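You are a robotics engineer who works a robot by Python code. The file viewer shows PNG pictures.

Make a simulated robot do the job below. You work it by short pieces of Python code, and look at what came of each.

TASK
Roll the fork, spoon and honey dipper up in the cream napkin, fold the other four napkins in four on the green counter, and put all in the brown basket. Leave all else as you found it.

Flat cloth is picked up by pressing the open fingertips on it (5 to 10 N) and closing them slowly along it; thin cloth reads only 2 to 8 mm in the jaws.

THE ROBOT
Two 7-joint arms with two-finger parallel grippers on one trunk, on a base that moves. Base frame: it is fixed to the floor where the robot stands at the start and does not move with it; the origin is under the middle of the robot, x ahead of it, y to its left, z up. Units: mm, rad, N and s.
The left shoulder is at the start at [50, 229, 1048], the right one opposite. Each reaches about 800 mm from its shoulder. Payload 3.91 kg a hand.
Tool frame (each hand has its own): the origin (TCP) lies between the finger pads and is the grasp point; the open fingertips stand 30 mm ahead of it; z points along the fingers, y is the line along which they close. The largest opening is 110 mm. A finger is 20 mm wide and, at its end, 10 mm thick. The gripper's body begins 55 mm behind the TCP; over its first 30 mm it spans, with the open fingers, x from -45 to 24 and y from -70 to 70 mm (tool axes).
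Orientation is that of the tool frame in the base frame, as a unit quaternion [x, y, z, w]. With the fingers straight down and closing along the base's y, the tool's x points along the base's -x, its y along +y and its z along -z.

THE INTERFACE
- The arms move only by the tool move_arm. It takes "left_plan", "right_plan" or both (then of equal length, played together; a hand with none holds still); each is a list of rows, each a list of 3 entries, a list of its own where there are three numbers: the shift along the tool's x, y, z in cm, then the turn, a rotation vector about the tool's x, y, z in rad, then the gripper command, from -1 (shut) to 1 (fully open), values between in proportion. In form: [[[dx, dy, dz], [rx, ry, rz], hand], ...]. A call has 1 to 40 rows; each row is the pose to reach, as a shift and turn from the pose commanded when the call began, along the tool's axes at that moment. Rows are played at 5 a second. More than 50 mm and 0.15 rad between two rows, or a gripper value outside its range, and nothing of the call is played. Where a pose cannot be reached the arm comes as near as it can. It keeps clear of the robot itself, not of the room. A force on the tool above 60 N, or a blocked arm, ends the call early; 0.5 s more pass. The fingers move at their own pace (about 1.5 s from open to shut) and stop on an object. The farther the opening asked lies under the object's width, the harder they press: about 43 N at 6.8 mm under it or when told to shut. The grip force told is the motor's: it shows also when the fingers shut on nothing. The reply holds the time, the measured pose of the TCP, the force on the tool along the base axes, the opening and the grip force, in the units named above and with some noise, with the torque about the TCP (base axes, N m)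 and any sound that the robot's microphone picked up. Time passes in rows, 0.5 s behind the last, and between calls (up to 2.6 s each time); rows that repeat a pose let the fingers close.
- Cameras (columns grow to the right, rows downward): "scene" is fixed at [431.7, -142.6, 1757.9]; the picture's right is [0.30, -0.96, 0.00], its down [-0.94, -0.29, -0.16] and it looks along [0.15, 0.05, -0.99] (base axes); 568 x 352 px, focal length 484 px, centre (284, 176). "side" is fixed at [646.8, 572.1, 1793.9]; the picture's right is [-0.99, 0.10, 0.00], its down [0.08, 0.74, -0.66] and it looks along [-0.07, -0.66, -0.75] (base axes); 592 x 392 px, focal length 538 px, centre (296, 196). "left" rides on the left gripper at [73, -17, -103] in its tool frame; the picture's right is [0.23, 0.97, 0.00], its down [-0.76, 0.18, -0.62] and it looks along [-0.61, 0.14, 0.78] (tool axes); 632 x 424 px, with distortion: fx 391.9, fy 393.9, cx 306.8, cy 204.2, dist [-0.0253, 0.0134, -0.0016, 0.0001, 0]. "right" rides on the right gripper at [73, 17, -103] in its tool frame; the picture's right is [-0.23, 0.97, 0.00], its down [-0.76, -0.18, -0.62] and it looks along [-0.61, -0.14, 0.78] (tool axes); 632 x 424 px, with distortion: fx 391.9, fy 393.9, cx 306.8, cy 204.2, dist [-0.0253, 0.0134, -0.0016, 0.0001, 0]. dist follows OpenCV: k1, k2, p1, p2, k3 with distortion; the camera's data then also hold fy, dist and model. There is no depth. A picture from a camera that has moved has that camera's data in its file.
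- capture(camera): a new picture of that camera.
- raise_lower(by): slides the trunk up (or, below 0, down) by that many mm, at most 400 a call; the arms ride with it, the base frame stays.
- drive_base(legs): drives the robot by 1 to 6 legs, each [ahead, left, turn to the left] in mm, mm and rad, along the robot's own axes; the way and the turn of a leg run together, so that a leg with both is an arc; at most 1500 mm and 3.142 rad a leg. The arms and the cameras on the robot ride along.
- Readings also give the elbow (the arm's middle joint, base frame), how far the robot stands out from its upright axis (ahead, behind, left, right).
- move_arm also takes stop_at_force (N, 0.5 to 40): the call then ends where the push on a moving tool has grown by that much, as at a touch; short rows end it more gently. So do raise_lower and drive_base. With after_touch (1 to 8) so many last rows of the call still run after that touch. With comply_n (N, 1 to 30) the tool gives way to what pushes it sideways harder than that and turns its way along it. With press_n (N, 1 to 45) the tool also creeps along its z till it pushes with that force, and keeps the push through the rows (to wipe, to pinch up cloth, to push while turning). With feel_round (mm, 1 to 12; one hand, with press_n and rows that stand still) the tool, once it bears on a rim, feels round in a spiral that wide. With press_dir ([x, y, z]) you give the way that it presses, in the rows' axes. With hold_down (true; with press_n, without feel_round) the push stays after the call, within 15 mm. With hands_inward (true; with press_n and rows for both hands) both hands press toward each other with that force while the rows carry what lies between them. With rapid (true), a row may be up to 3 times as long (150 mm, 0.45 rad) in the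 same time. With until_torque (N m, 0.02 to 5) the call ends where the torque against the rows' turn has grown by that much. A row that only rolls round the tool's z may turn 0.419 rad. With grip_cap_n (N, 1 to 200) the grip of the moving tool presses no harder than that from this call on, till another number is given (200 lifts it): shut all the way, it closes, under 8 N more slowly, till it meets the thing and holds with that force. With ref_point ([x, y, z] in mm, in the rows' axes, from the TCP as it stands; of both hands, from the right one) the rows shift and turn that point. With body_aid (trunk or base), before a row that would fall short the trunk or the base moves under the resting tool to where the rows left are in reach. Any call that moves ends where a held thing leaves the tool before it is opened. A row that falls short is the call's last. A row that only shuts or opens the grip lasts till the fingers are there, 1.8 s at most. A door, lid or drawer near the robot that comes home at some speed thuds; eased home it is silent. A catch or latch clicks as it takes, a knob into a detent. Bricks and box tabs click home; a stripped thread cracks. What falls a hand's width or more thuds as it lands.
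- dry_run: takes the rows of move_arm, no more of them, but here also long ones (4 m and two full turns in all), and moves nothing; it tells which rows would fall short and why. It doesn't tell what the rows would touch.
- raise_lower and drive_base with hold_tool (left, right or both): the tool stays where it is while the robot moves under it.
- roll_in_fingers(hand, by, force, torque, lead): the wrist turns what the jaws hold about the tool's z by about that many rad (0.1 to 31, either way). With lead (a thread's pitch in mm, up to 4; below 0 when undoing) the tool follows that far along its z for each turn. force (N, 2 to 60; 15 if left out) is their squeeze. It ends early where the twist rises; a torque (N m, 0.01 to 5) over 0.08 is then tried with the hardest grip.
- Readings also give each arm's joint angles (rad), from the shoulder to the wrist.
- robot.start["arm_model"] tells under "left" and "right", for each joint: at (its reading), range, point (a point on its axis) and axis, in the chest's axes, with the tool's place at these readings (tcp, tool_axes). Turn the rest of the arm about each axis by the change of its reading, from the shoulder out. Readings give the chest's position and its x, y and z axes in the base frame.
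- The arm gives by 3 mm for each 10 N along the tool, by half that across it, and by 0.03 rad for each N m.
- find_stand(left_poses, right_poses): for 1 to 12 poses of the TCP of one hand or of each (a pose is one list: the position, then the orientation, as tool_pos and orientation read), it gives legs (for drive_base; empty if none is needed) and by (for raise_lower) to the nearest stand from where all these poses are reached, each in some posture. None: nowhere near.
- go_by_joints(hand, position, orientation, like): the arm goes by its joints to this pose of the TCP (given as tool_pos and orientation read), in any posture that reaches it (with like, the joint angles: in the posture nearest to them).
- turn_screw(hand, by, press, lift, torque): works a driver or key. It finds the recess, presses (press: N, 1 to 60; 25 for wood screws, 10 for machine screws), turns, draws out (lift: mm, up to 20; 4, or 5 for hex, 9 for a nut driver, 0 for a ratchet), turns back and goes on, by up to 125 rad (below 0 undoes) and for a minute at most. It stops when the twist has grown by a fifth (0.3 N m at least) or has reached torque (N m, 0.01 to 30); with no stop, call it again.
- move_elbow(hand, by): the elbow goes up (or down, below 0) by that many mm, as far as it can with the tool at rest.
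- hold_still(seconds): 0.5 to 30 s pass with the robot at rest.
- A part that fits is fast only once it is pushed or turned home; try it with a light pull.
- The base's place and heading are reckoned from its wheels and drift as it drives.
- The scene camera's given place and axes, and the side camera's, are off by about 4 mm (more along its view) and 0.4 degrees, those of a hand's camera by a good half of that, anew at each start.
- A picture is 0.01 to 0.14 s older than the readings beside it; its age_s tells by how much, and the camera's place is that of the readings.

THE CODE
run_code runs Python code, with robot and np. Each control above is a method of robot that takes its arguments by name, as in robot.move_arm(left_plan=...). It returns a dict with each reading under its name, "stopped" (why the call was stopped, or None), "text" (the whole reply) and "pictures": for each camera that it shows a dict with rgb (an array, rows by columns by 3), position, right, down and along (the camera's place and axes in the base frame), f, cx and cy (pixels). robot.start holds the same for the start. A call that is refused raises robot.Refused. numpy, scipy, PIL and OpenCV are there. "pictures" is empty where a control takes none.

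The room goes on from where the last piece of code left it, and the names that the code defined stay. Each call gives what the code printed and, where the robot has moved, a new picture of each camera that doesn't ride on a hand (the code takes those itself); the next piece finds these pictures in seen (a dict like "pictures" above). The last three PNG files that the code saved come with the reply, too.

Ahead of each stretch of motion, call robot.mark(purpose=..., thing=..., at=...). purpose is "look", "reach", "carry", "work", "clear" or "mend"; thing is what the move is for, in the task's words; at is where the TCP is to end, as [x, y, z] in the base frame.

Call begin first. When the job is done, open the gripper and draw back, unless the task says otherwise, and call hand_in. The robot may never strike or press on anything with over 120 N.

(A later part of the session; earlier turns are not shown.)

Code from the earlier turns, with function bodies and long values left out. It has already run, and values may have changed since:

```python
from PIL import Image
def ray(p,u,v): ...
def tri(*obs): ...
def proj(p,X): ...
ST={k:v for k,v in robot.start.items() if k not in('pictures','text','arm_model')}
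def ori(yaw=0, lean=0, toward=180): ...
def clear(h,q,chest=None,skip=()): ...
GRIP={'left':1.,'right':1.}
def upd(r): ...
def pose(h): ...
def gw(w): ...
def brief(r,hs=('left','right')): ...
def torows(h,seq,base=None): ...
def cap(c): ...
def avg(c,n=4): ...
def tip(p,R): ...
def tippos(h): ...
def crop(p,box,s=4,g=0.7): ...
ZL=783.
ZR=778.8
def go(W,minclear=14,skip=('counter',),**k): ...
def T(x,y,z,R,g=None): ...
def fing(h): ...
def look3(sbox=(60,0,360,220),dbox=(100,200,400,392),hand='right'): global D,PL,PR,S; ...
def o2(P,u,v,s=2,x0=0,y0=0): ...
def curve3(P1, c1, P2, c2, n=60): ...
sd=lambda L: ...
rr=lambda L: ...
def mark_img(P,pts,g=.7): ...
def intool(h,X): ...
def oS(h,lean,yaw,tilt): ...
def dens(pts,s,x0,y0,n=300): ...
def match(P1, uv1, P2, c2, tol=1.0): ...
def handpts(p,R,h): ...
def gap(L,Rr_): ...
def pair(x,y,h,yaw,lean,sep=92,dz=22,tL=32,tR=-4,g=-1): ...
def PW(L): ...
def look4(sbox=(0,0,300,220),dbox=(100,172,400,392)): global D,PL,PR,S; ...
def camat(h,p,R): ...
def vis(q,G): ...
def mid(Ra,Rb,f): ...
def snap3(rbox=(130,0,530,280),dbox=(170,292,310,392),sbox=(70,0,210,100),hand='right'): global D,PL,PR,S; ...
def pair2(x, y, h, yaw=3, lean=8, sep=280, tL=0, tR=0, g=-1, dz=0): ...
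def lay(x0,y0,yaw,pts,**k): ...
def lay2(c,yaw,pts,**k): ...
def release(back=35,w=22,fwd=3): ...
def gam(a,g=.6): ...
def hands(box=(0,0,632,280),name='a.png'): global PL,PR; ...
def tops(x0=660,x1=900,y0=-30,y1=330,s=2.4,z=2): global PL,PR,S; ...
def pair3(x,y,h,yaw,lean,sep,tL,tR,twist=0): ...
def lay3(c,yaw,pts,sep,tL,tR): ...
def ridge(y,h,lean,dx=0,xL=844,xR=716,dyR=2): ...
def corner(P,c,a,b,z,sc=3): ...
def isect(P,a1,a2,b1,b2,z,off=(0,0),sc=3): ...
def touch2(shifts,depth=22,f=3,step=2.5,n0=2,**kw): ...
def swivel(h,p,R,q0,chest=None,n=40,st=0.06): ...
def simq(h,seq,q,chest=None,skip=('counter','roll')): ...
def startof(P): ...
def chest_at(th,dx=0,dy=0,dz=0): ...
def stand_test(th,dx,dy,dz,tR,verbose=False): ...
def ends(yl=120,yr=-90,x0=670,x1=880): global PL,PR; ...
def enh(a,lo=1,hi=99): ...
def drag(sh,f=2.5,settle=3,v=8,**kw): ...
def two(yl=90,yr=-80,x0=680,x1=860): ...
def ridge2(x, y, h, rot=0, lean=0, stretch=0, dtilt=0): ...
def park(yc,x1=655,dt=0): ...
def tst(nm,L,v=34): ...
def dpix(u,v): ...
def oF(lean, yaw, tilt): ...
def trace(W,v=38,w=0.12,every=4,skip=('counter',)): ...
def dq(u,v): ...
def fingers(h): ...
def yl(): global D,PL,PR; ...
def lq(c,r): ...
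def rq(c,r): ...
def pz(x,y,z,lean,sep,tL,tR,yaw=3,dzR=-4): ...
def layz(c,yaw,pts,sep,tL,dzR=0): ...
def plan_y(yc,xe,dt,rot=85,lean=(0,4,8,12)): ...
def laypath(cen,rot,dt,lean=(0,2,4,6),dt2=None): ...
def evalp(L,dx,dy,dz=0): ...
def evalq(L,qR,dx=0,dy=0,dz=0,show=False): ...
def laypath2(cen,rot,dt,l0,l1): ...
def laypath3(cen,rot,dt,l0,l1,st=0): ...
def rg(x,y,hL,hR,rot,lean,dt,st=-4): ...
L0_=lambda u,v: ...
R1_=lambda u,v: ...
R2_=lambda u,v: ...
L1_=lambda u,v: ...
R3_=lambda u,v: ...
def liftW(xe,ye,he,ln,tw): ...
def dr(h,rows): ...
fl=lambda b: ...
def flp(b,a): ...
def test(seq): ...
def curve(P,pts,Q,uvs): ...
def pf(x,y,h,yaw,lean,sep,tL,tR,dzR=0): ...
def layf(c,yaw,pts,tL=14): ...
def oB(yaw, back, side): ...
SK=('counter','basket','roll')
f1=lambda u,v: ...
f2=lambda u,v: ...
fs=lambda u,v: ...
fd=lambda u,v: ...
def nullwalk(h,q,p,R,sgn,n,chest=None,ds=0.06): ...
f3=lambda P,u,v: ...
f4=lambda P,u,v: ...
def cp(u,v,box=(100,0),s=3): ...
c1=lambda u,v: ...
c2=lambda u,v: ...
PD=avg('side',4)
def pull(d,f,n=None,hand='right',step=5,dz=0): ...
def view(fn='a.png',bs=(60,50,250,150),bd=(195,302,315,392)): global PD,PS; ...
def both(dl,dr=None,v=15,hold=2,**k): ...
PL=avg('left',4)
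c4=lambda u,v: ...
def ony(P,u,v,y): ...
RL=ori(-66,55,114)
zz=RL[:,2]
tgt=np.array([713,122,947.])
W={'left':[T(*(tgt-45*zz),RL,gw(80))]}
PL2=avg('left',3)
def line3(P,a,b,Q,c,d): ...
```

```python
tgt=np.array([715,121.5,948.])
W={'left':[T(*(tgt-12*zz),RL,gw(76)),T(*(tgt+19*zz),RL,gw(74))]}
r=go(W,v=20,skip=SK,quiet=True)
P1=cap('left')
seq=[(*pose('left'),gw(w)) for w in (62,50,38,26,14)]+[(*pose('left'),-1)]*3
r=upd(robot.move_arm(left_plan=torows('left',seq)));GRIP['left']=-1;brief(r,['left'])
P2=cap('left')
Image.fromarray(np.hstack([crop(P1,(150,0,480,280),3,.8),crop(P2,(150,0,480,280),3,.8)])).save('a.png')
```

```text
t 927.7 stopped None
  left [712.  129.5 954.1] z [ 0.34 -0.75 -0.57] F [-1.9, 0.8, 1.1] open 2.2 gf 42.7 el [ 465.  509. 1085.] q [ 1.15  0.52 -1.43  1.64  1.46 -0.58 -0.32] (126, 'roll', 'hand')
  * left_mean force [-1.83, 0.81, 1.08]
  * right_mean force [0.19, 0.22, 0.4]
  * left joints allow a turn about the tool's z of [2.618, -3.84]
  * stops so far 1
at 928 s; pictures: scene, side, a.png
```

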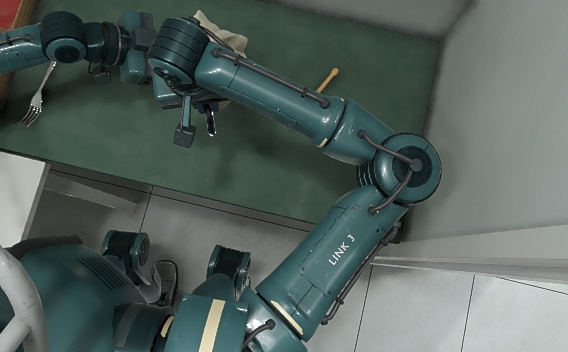

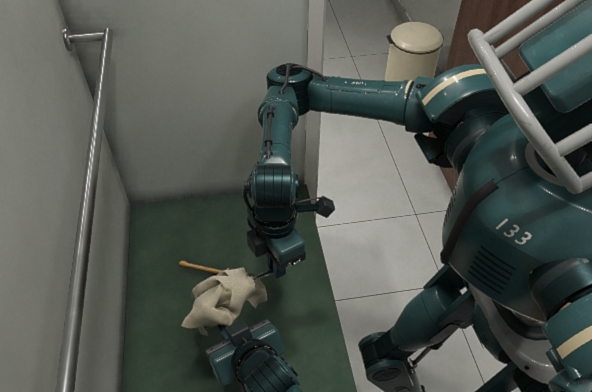

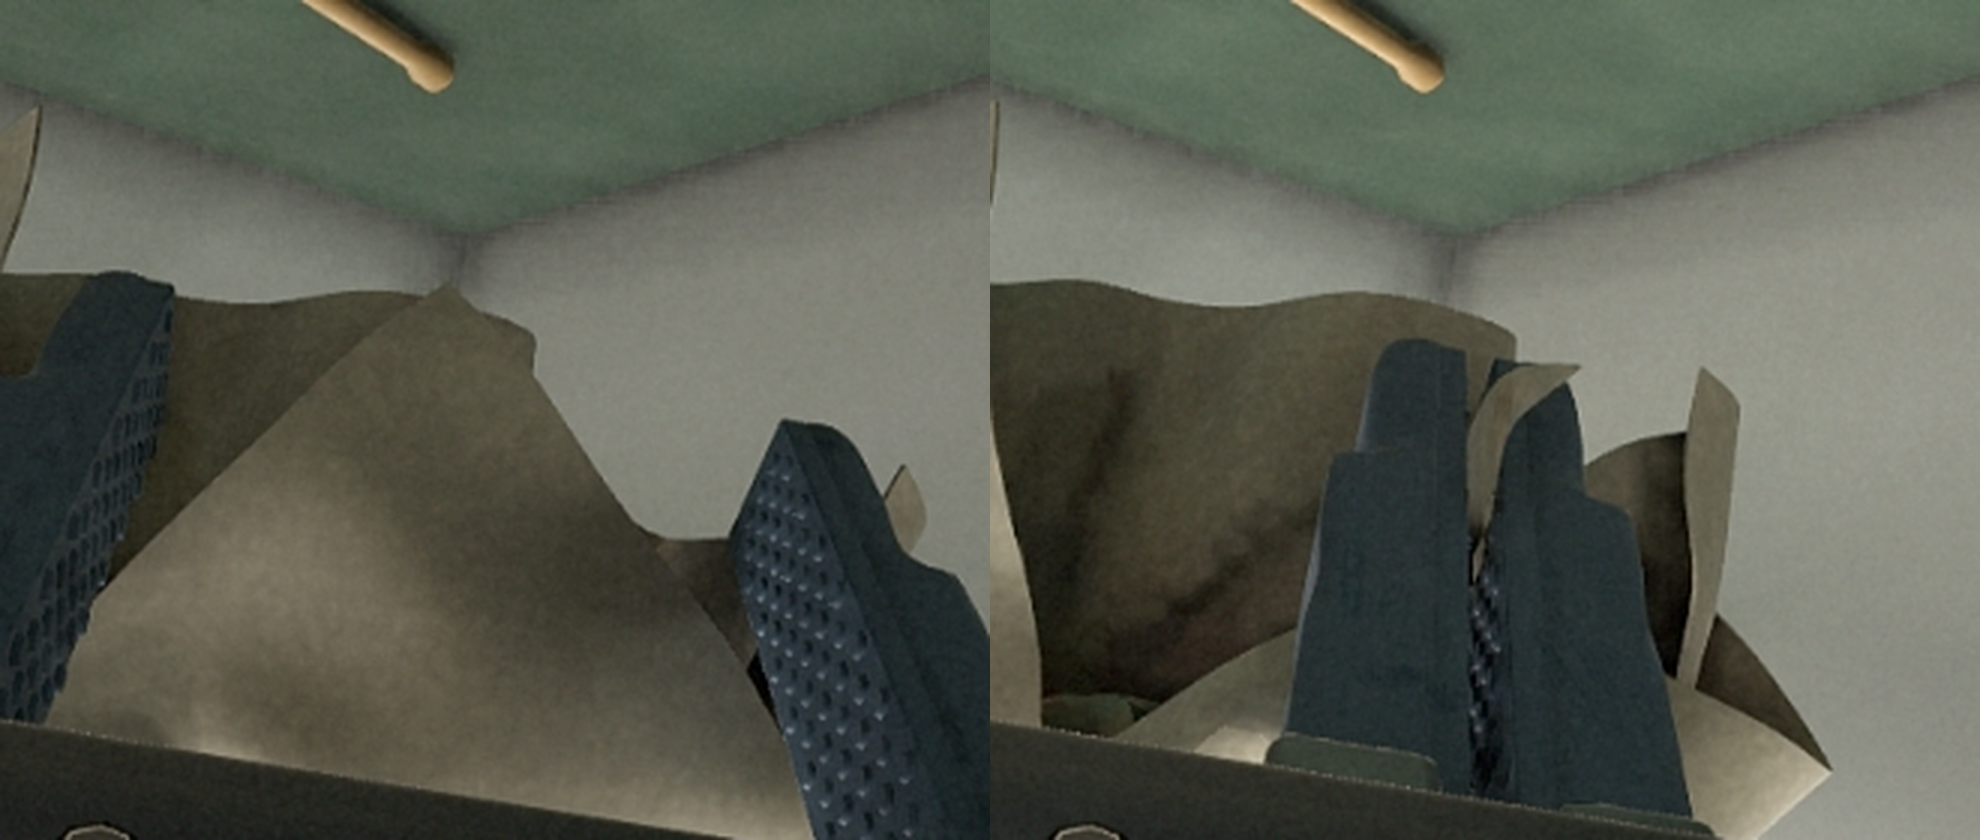

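```python
RL2=ori(-68,45,112)
W={'right':[T(620,40,ZR+170,ori(25),-1),T(620,40,ZR+115,ori(28),-1)],
   'left':[T(708,150,ZL+135,RL,-1),T(695,172,ZL+118,RL2,-1)]}
robot.mark(purpose='mend',thing='cream napkin',at=[660,260,ZL+140])
r=go(W,v=22,skip=SK,hold=1)
p,R=pose('left');d=np.array([-0.25,0.96,0.1])
r=upd(robot.move_arm(left_plan=torows('left',[(p+d*5*(i+1),R,-1) for i in range(24)]),stop_at_force=3.5));brief(r)
print(tippos('left').round())
view(bd=(165,272,305,392),bs=(60,10,250,140));P1=cap('left');Image.fromarray(crop(P1,(120,0,510,280),3,.8)).save('b.png')
```

```text
t 929.7 stopped None
  right [618.8  42.7 924.8] z [ 0.    0.02 -1.  ] F [-2.1, 5.6, 2.5] open 1.9 gf 43.2 el [ 552. -254. 1114.] q [ 1.24  0.65 -1.45  1.96  1.29 -1.58  0.9 ] (44, 'part', 'upper')
  left [686.5 190.7 920.6] z [ 0.26 -0.66 -0.71] F [1.1, -4.7, 1.0] open 2.2 gf 42.9 el [ 443.  542. 1096.] q [ 1.16  0.66 -1.48  1.7   1.52 -0.7  -0.41] (132, 'roll', 'hand')
  * left joints allow a turn about the tool's z of [2.443, -3.316]
  * right joints allow a turn about the tool's z of [2.094, -3.84]
  * stops so far 1
t 931.4 stopped stopped in row 6 (left hand): the force on the tool changed by as much as was asked; the commanded pose now lies on the row's line, as far along as the tool got
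  left [682.1 206.  922.2] z [ 0.26 -0.66 -0.7 ] F [0.9, -5.2, 0.8] open 2.2 gf 42.6 el [ 433.  552. 1097.] q [ 1.15  0.7  -1.47  1.73  1.55 -0.71 -0.45] (138, 'roll', 'hand')
  right [617.5  47.  925.8] z [ 0.01  0.04 -1.  ] F [-2.1, 6.4, 2.1] open 1.9 gf 43.2 el [ 552. -254. 1113.] q [ 1.23  0.65 -1.44  1.96  1.29 -1.56  0.87] (44, 'part', 'upper')
  * left joints allow a turn about the tool's z of [2.443, -3.491]
  * stops so far 1
  * stopped in row 6 (left hand) the force on the tool changed by as much as was asked; the commanded pose now lies on the row's line, as far along as the tool got
[690. 186. 901.]
at 932 s; pictures: scene, side, a.png, b.png
```

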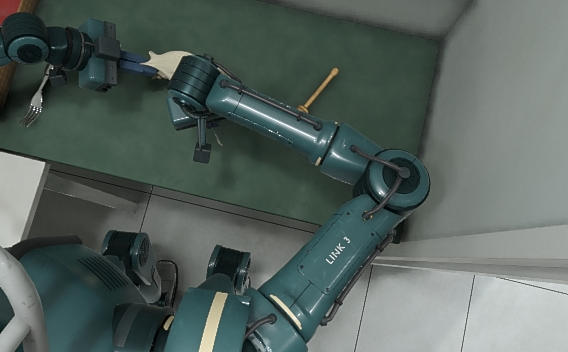

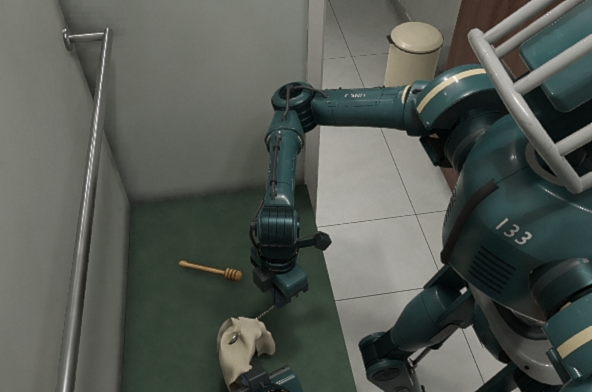

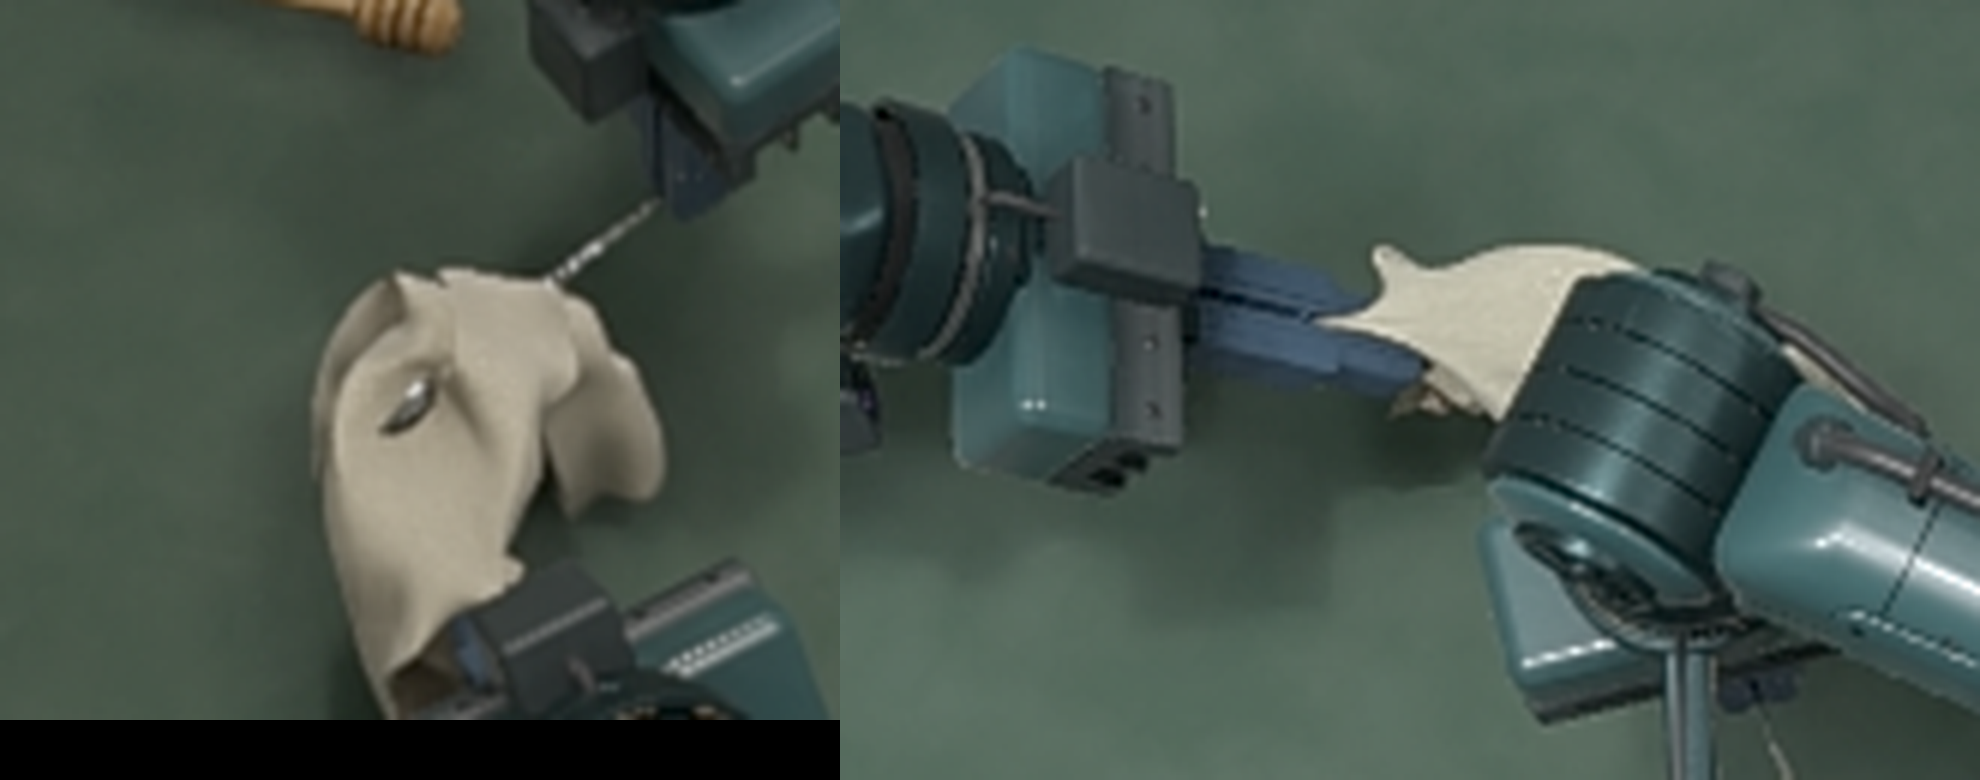

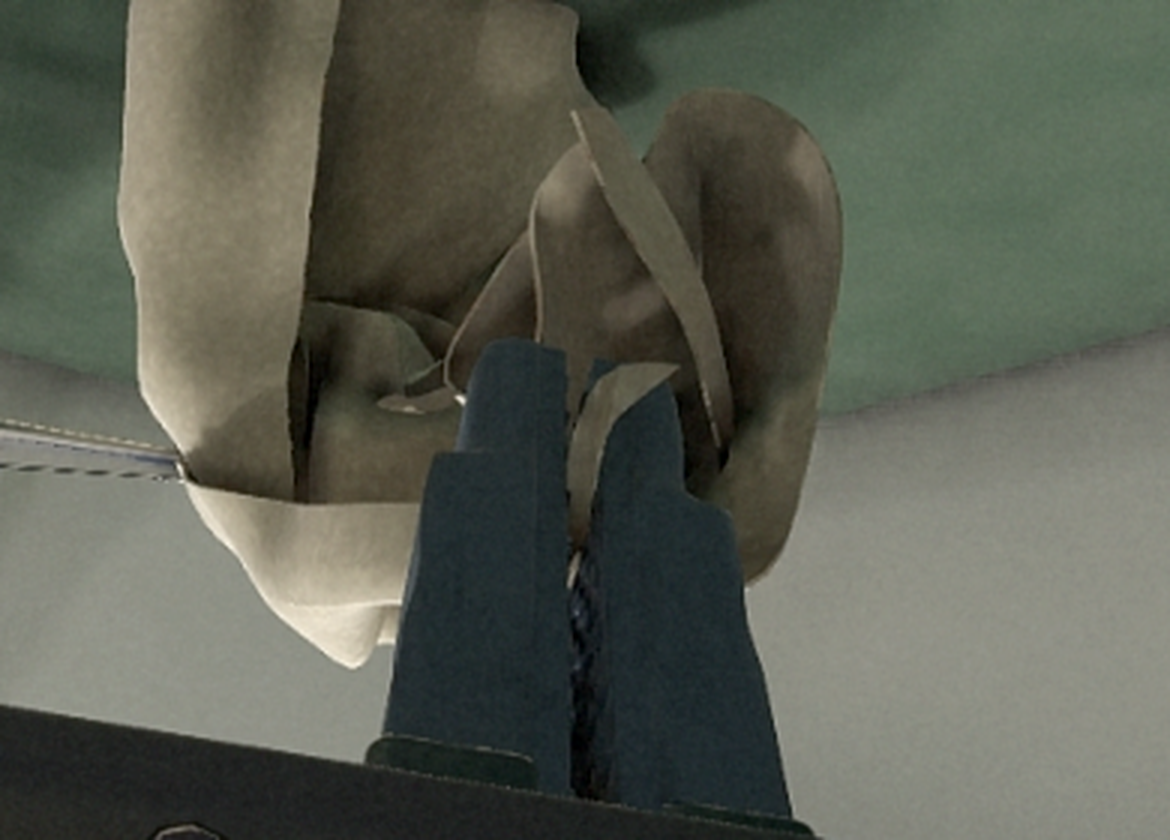

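```python
RL3=ori(-90,35,90)
W={'right':[T(640,25,ZR+100,ori(55),-1),T(675,10,ZR+75,ori(90),-1)],
   'left':[T(685,175,ZL+105,ori(-78,40,102),-1),T(675,180,ZL+78,RL3,-1)]}
trace(W,v=20,skip=SK)
robot.mark(purpose='mend',thing='spoon',at=[675,260,ZL+100])
r=go(W,v=20,skip=SK,hold=1)
r=pull(80,4,hand='left',step=4)
view(bd=(185,282,325,392),bs=(100,20,290,150));P1=cap('left');Image.fromarray(crop(P1,(120,0,510,280),3,.8)).save('b.png')
```

```text
right 3 0 [ 1.25  0.68 -1.49  1.89  1.3  -1.53  0.42] [ 549. -261. 1118.] (37, 'part', 'upper')
    right 7 0 [ 1.26  0.68 -1.54  1.79  1.3  -1.47 -0.1 ] [ 549. -263. 1120.] (35, 'part', 'upper')
    right 10 0 [ 1.26  0.67 -1.56  1.73  1.3  -1.44 -0.37] [ 551. -260. 1120.] (38, 'part', 'upper')
  worst (35, 'part', 'upper', 5)
    left 3 0 [ 1.18  0.62 -1.48  1.63  1.64 -0.84 -0.63] [ 451.  533. 1098.] (175, 'back', 'hand')
    left 7 0 [ 1.18  0.57 -1.49  1.54  1.7  -0.94 -0.81] [ 461.  520. 1095.] (177, 'back', 'hand')
    left 10 0 [ 1.18  0.55 -1.5   1.5   1.72 -0.99 -0.9 ] [ 464.  514. 1093.] (176, 'back', 'hand')
  worst (175, 'back', 'hand', 3)
every row is in reach
gap 60.8
t 934.8 stopped None
  right [675.1   5.3 884. ] z [-0.   -0.01 -1.  ] F [0.2, 2.7, 1.0] open 1.6 gf 42.4 el [ 550. -262. 1120.] q [ 1.27  0.68 -1.56  1.74  1.3  -1.44 -0.34] (36, 'part', 'upper')
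  left [675.1 198.2 886.8] z [ 0.   -0.57 -0.82] F [-0.4, -2.2, 0.7] open 2.2 gf 43.1 el [ 463.  515. 1091.] q [ 1.18  0.55 -1.48  1.51  1.71 -1.   -0.9 ] (117, 'roll', 'hand')
  * left joints allow a turn about the tool's z of [2.094, -4.363]
  * right joints allow a turn about the tool's z of [3.665, -2.618]
  * stops so far 1
t 936.2 stopped stopped in row 4 (left hand): the force on the tool changed by as much as was asked; the commanded pose now lies on the row's line, as far along as the tool got
  left [675.2 206.4 886.8] z [ 0.   -0.57 -0.82] F [-0.2, -2.3, 0.5] open 2.2 gf 42.6 el [ 460.  520. 1091.] q [ 1.17  0.57 -1.48  1.51  1.72 -1.01 -0.91] (121, 'roll', 'hand')
  right [674.6   6.6 884.4] z [-0.   -0.01 -1.  ] F [0.0, 2.9, 1.0] open 1.6 gf 43.2 el [ 550. -262. 1120.] q [ 1.27  0.68 -1.56  1.74  1.3  -1.44 -0.34] (36, 'part', 'upper')
  * left joints allow a turn about the tool's z of [2.094, -4.014]
  * stops so far 1
  * stopped in row 4 (left hand) the force on the tool changed by as much as was asked; the commanded pose now lies on the row's line, as far along as the tool got
dist 182.9
at 938 s; pictures: scene, side, a.png, b.png
```

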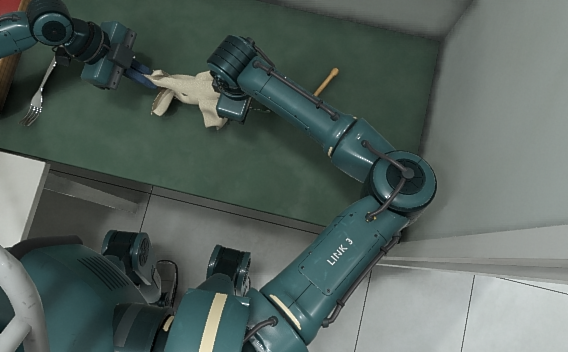

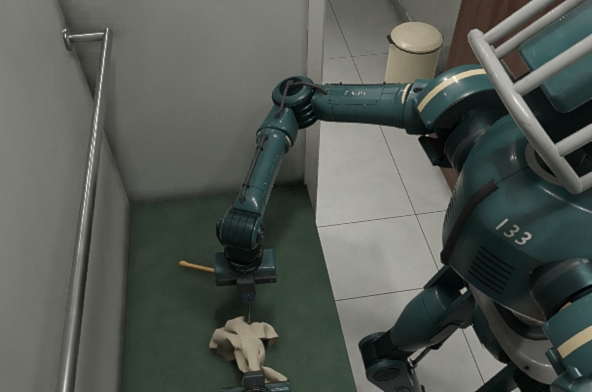

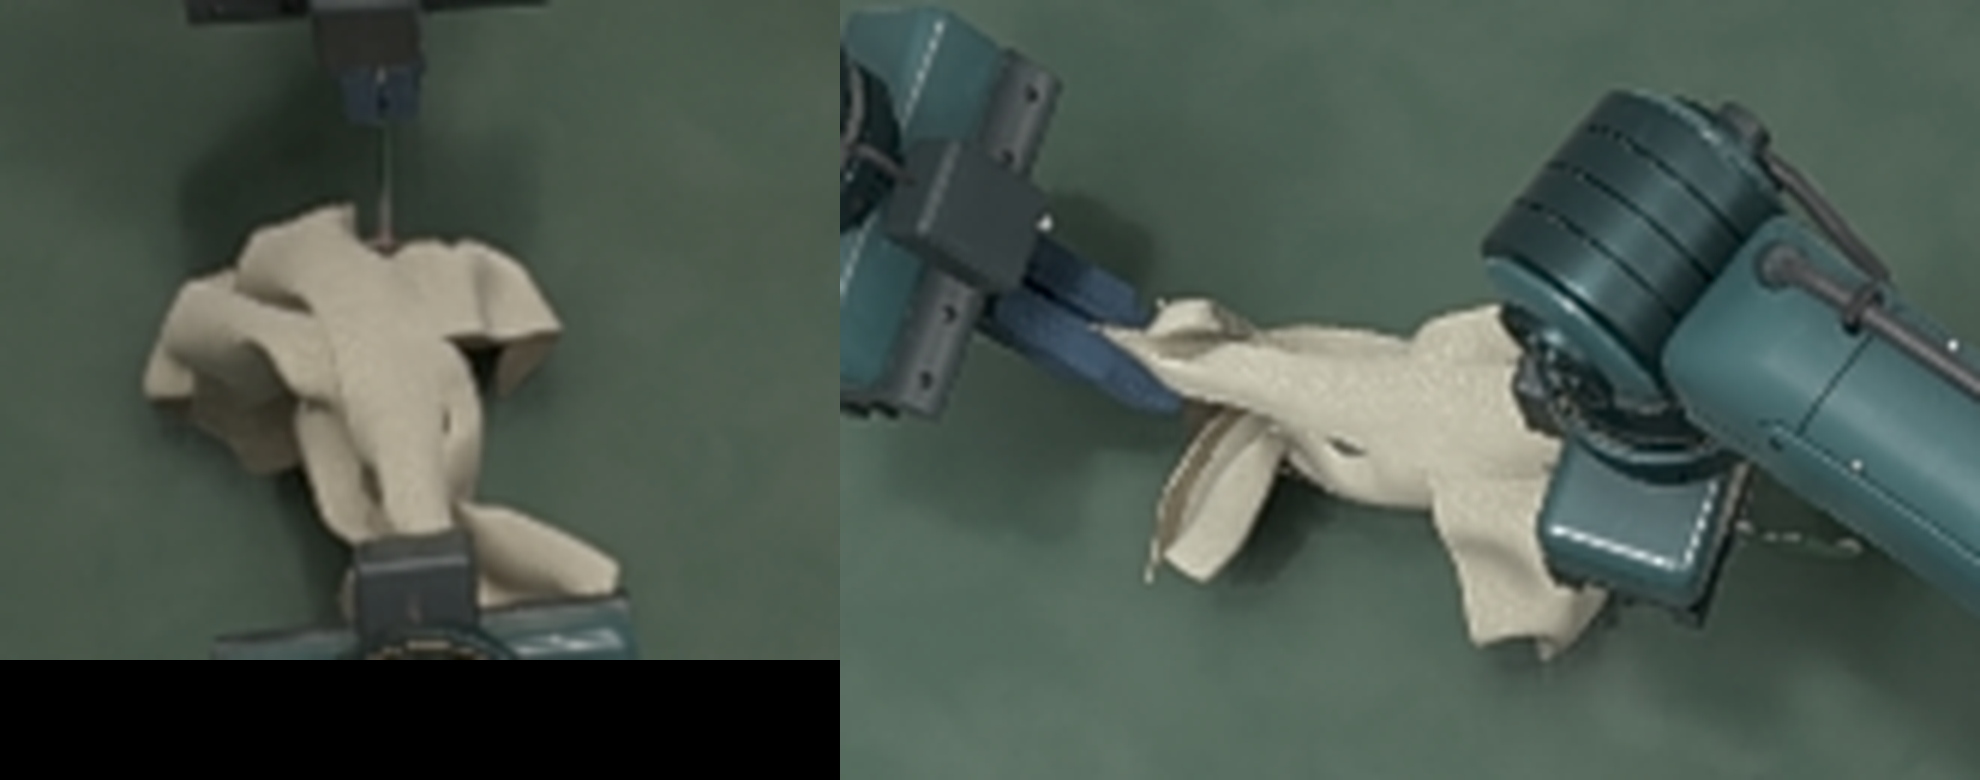

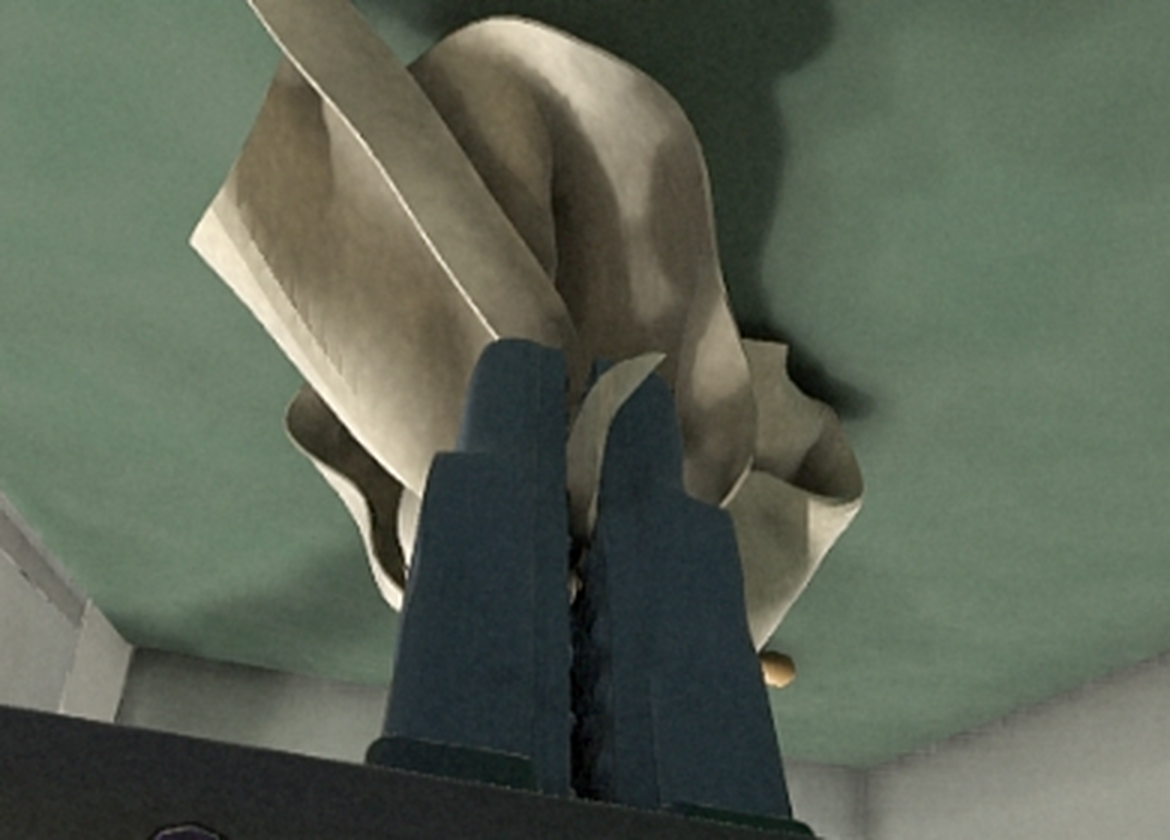

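```python
def steppull(hand,n,d=8,fmax=25,hold=3,dirv=None):
    for i in range(n):
        a=tippos('right')-tippos('left');a/=np.linalg.norm(a)
        if hand=='left':a=-a
        if dirv is not None:a=np.array(dirv,float)
        p,R=pose(hand)
        seq=[(p+a*d*(k+1)/3,R,GRIP[hand]) for k in range(3)]
        seq+=[seq[-1]]*hold
        r=upd(robot.move_arm(**{hand+'_plan':torows(hand,seq)}))
        F=np.linalg.norm(np.array(r['right_force'])-[0.2,0.4,0.9])
        print(r['clock'],np.linalg.norm(tippos('left')-tippos('right')).round(1),r['right_force'],round(F,1),r['left_opening'],r['right_opening'],r['stopped'])
        if F>fmax or r['stopped']:break
    return r
r=steppull('left',5,d=9,fmax=20)
view(bd=(185,282,325,392),bs=(100,20,290,150));PR=cap('right');Image.fromarray(crop(PR,(120,0,510,280),2,.8)).save('b.png')
```

```text
939.5 192.6 [0.2, 0.4, 0.4] 0.5 2.2 1.6 None
940.8 200.9 [0.3, 0.4, 0.3] 0.6 2.2 1.6 None
942.1 210.8 [0.3, 0.5, 0.5] 0.4 2.2 1.6 None
943.5 219.4 [0.3, 0.6, 0.5] 0.5 2.2 1.6 None
944.8 228.9 [0.3, 0.6, 0.4] 0.5 2.2 1.6 None
at 946 s; pictures: scene, side, a.png, b.png
```

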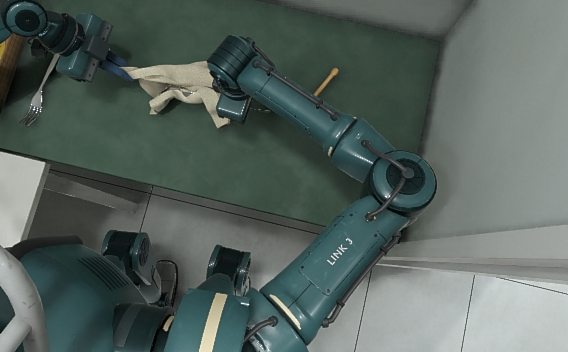

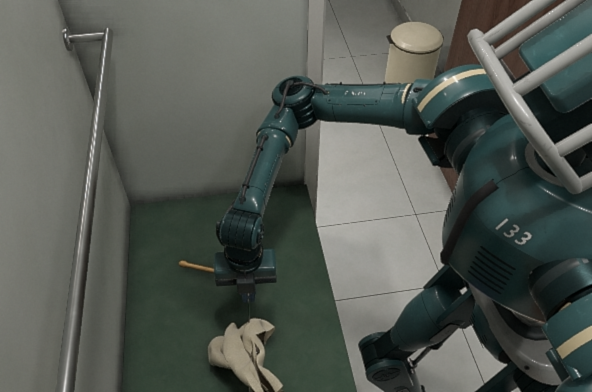

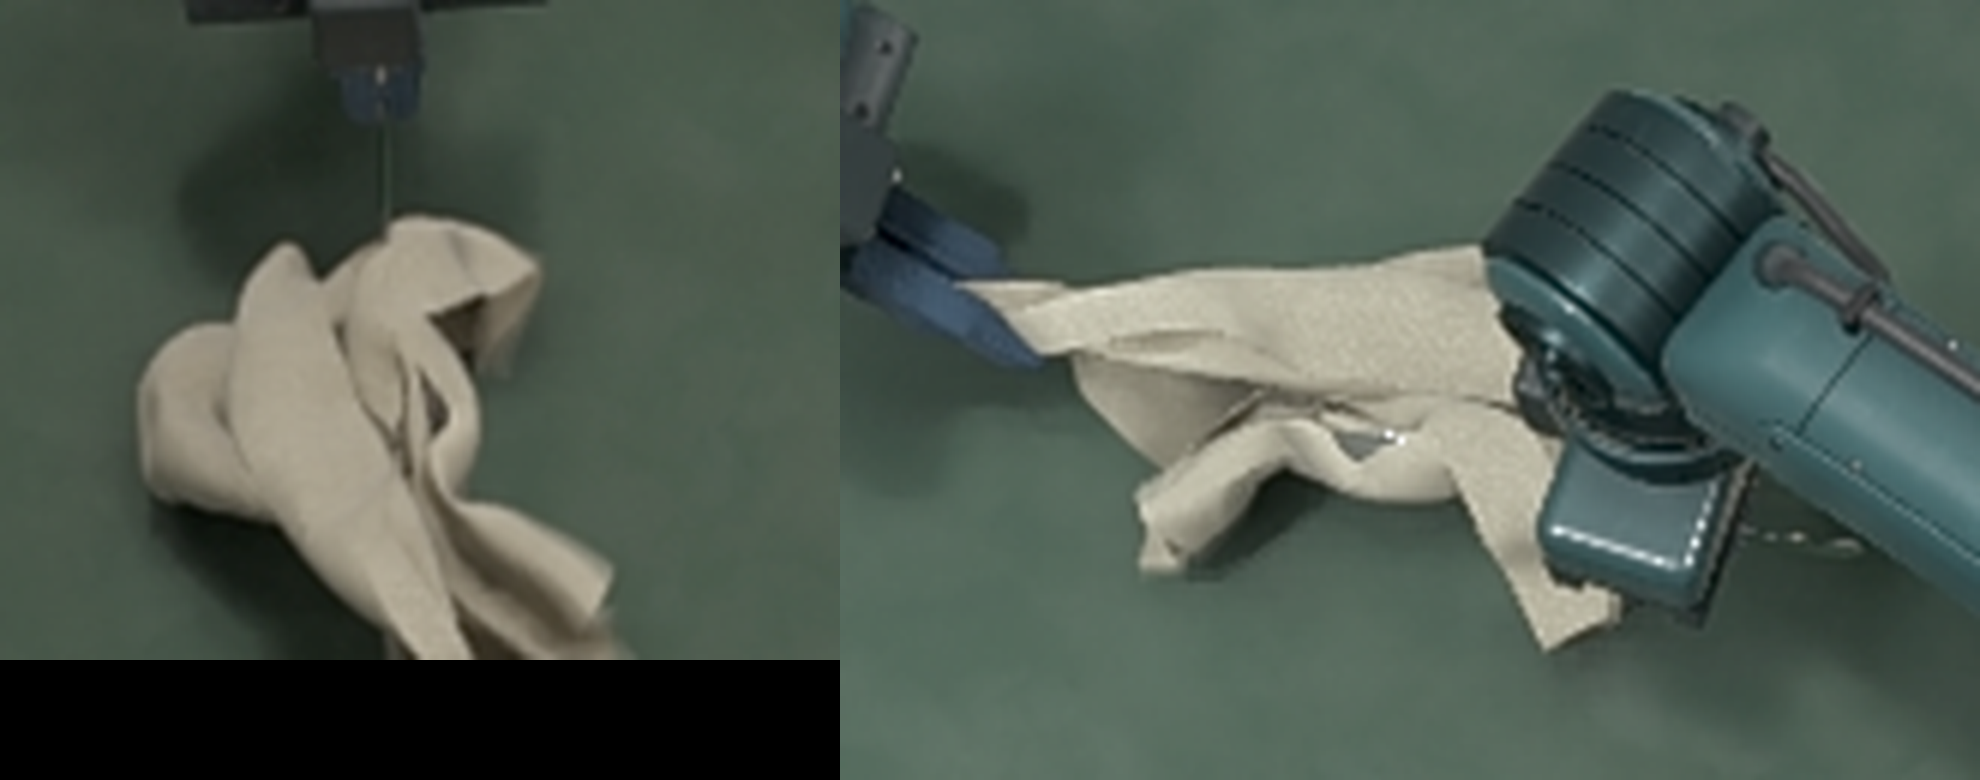

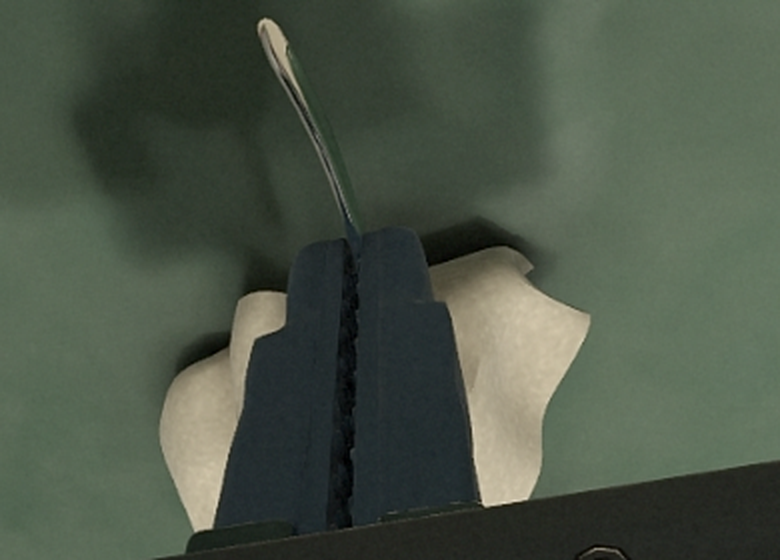

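```python
p,R=pose('left');d=np.array([0.15,0.99,0.0])
robot.mark(purpose='mend',thing='cream napkin',at=(p+d*130).tolist())
r=upd(robot.move_arm(left_plan=torows('left',[(p+d*5*(i+1),R,-1) for i in range(26)]),stop_at_force=8));brief(r);print(tippos('left').round())
view(bd=(185,282,325,392),bs=(70,20,260,150))
```

```text
t 951.3 stopped stopped in row 26 (left hand): the force on the tool changed by as much as was asked; the commanded pose now lies on the row's line, as far along as the tool got
  left [693.  363.7 888.1] z [-0.   -0.58 -0.82] F [-1.0, -4.8, 0.7] open 2.2 gf 43.3 el [ 415.  570. 1101.] q [ 1.13  0.78 -1.36  1.32  1.9  -1.2  -1.34] (40, 'basket', 'hand')
  right [675.5  11.  886.1] z [ 0.    0.01 -1.  ] F [1.0, 5.5, 1.4] open 1.6 gf 43.6 el [ 550. -262. 1120.] q [ 1.26  0.68 -1.55  1.74  1.31 -1.43 -0.33] (36, 'part', 'upper')
  * left joints allow a turn about the tool's z of [1.571, -4.712]
  * stops so far 1
  * stopped in row 26 (left hand) the force on the tool changed by as much as was asked; the commanded pose now lies on the row's line, as far along as the tool got
[693. 346. 864.]
at 952 s; pictures: scene, side, a.png
```

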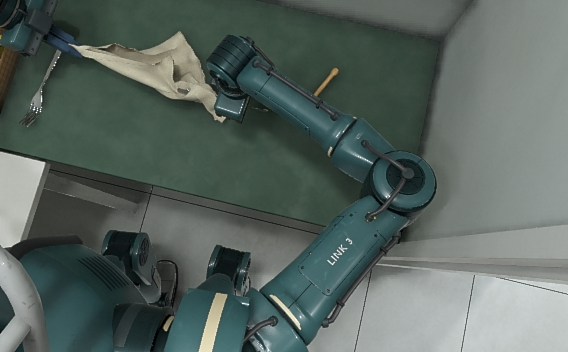

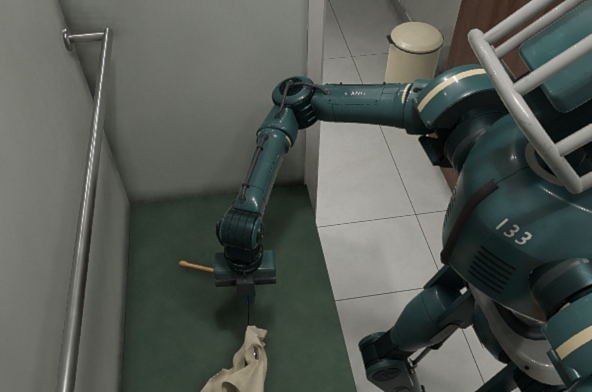

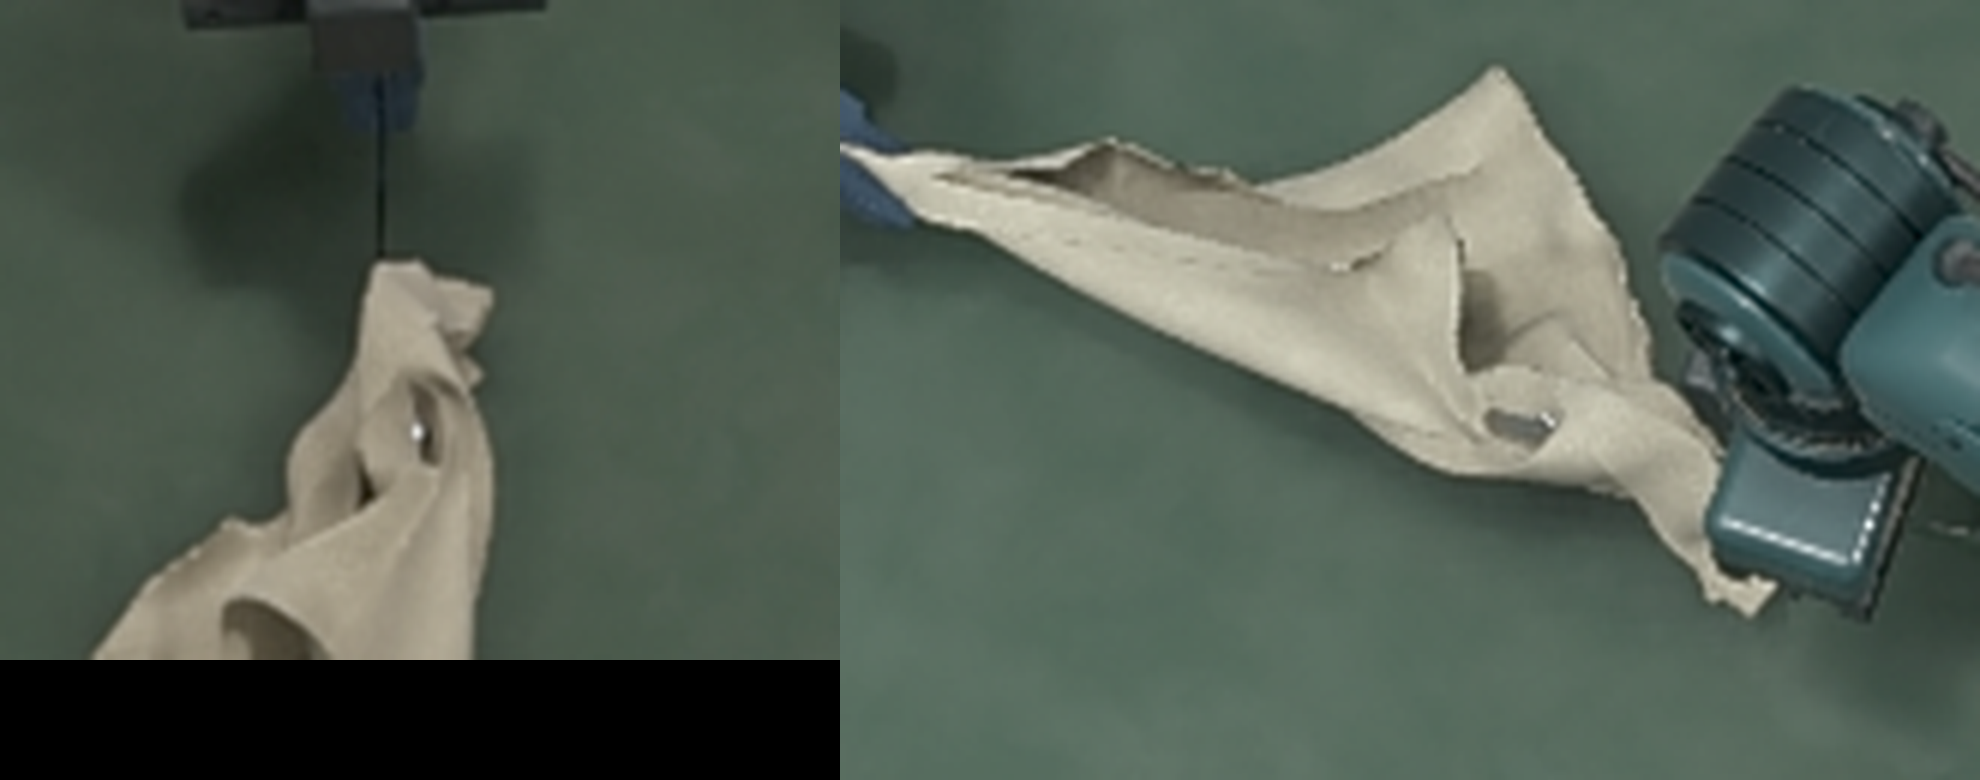

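```python
robot.mark(purpose='mend',thing='spoon',at=[673,-25,ZR+105])
r=steppull('right',4,d=9,fmax=20)
print(clear('right',ST['right_joint angles'],skip=SK))
view(bd=(185,282,325,392),bs=(70,20,260,150))
```

```text
953.0 341.7 [1.3, 9.2, 1.8] 8.9 2.2 1.6 None
954.3 346.6 [1.6, 12.9, 1.9] 12.6 2.2 1.6 None
955.6 350.8 [1.9, 17.1, 2.3] 16.8 2.2 1.6 None
957.0 355.3 [2.4, 21.6, 2.5] 21.4 2.2 1.6 None
(10, 'frame', 'upper')
at 957 s; pictures: scene, side, a.png
```

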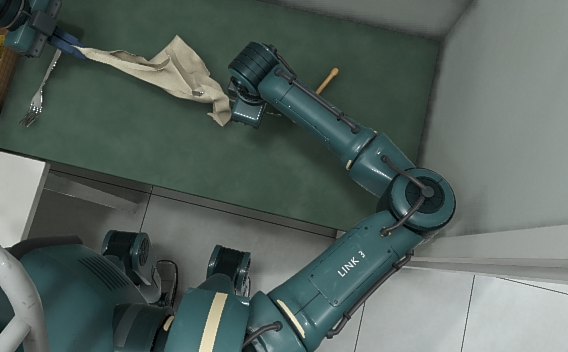

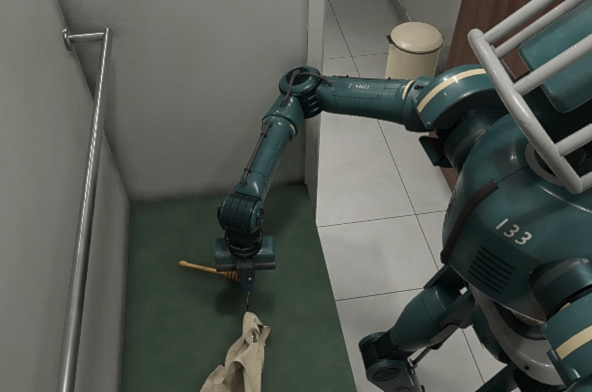

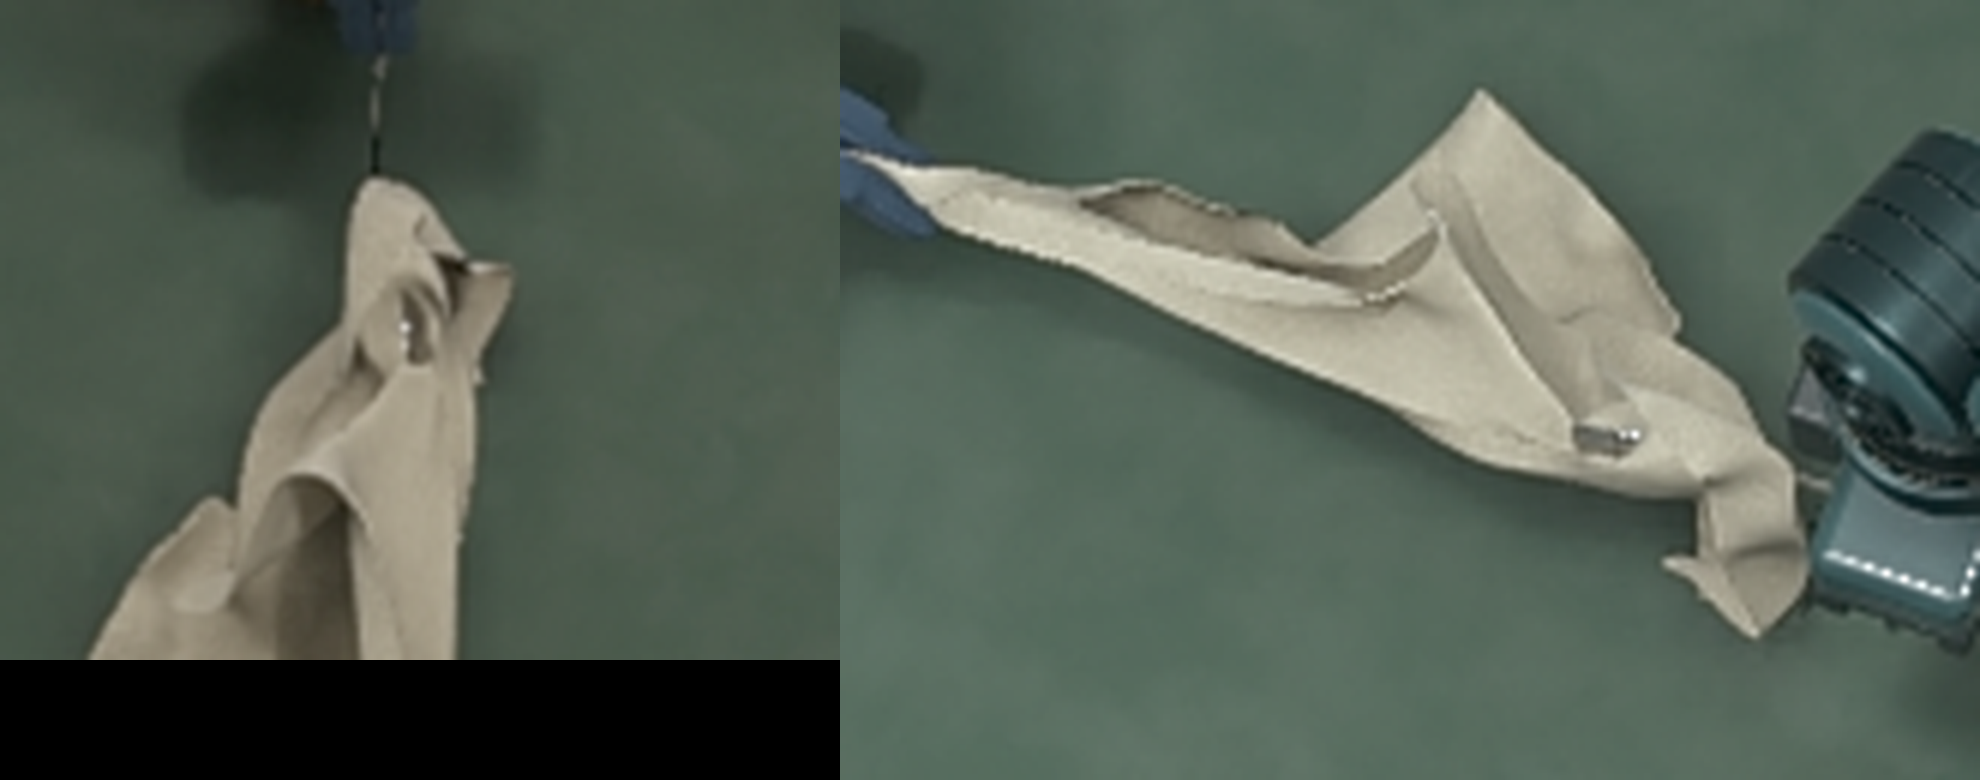

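```python
W={'right':[T(675,20,ZR+80,ori(90),-1),T(675,50,ZR+95,ori(90),-1)],
   'left':[T(705,335,ZL+50,ori(-90,25,90),-1),T(725,330,ZL+22,ori(-90,15,90),-1)]}
robot.mark(purpose='mend',thing='cream napkin',at=[700,220,ZL+160])
r=go(W,v=22,skip=SK,quiet=True)
W={'left':[T(725,331,ZL+24,ori(-90,15,90),gw(30)),T(720,320,ZL+90,ori(-90,18,90),gw(70)),T(680,205,ZL+135,ori(-90,22,90),gw(100))]}
trace(W,v=30,skip=SK);print(gap(W['left'][-1],(*pose('right'),-1)))
r=go(W,v=30,skip=SK,hold=1);brief(r,['right'])
PL=avg('left',4);Image.fromarray(crop(PL,(120,0,510,280),4,.9)).save('b.png')
view(bd=(185,282,325,392),bs=(70,20,260,150))
```

```text
left 3 0 [ 1.27  0.61 -1.48  1.3   1.62 -1.27 -1.06] [ 461.  532. 1120.] (123, 'back', 'hand')
    left 7 0 [ 1.33  0.58 -1.45  1.52  1.63 -1.28 -0.81] [ 471.  525. 1133.] (155, 'back', 'hand')
    left 9 0 [ 1.33  0.53 -1.46  1.57  1.61 -1.26 -0.71] [ 480.  512. 1131.] (171, 'back', 'hand')
  worst (118, 'back', 'hand', 0)
every row is in reach
106.9
t 962.0 stopped None
  left [680.1 215.2 945.7] z [-0.   -0.37 -0.93] F [-0.2, 0.1, 0.6] open 100.8 gf 0.0 el [ 481.  511. 1135.] q [ 1.34  0.52 -1.49  1.57  1.62 -1.24 -0.7 ] (170, 'back', 'hand')
  * left joints allow a turn about the tool's z of [2.269, -3.665]
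  * stops so far 1
t 962.0 stopped None
  right [673.6  41.4 898.1] z [-0.01 -0.04 -1.  ] F [0.4, 0.5, 0.4] open 1.6 gf 43.0 el [ 565. -230. 1120.] q [ 1.29  0.56 -1.54  1.69  1.31 -1.52 -0.32] (67, 'part', 'upper')
  * left joints allow a turn about the tool's z of [2.269, -3.665]
  * stops so far 1
at 962 s; pictures: scene, side, b.png, a.png
```

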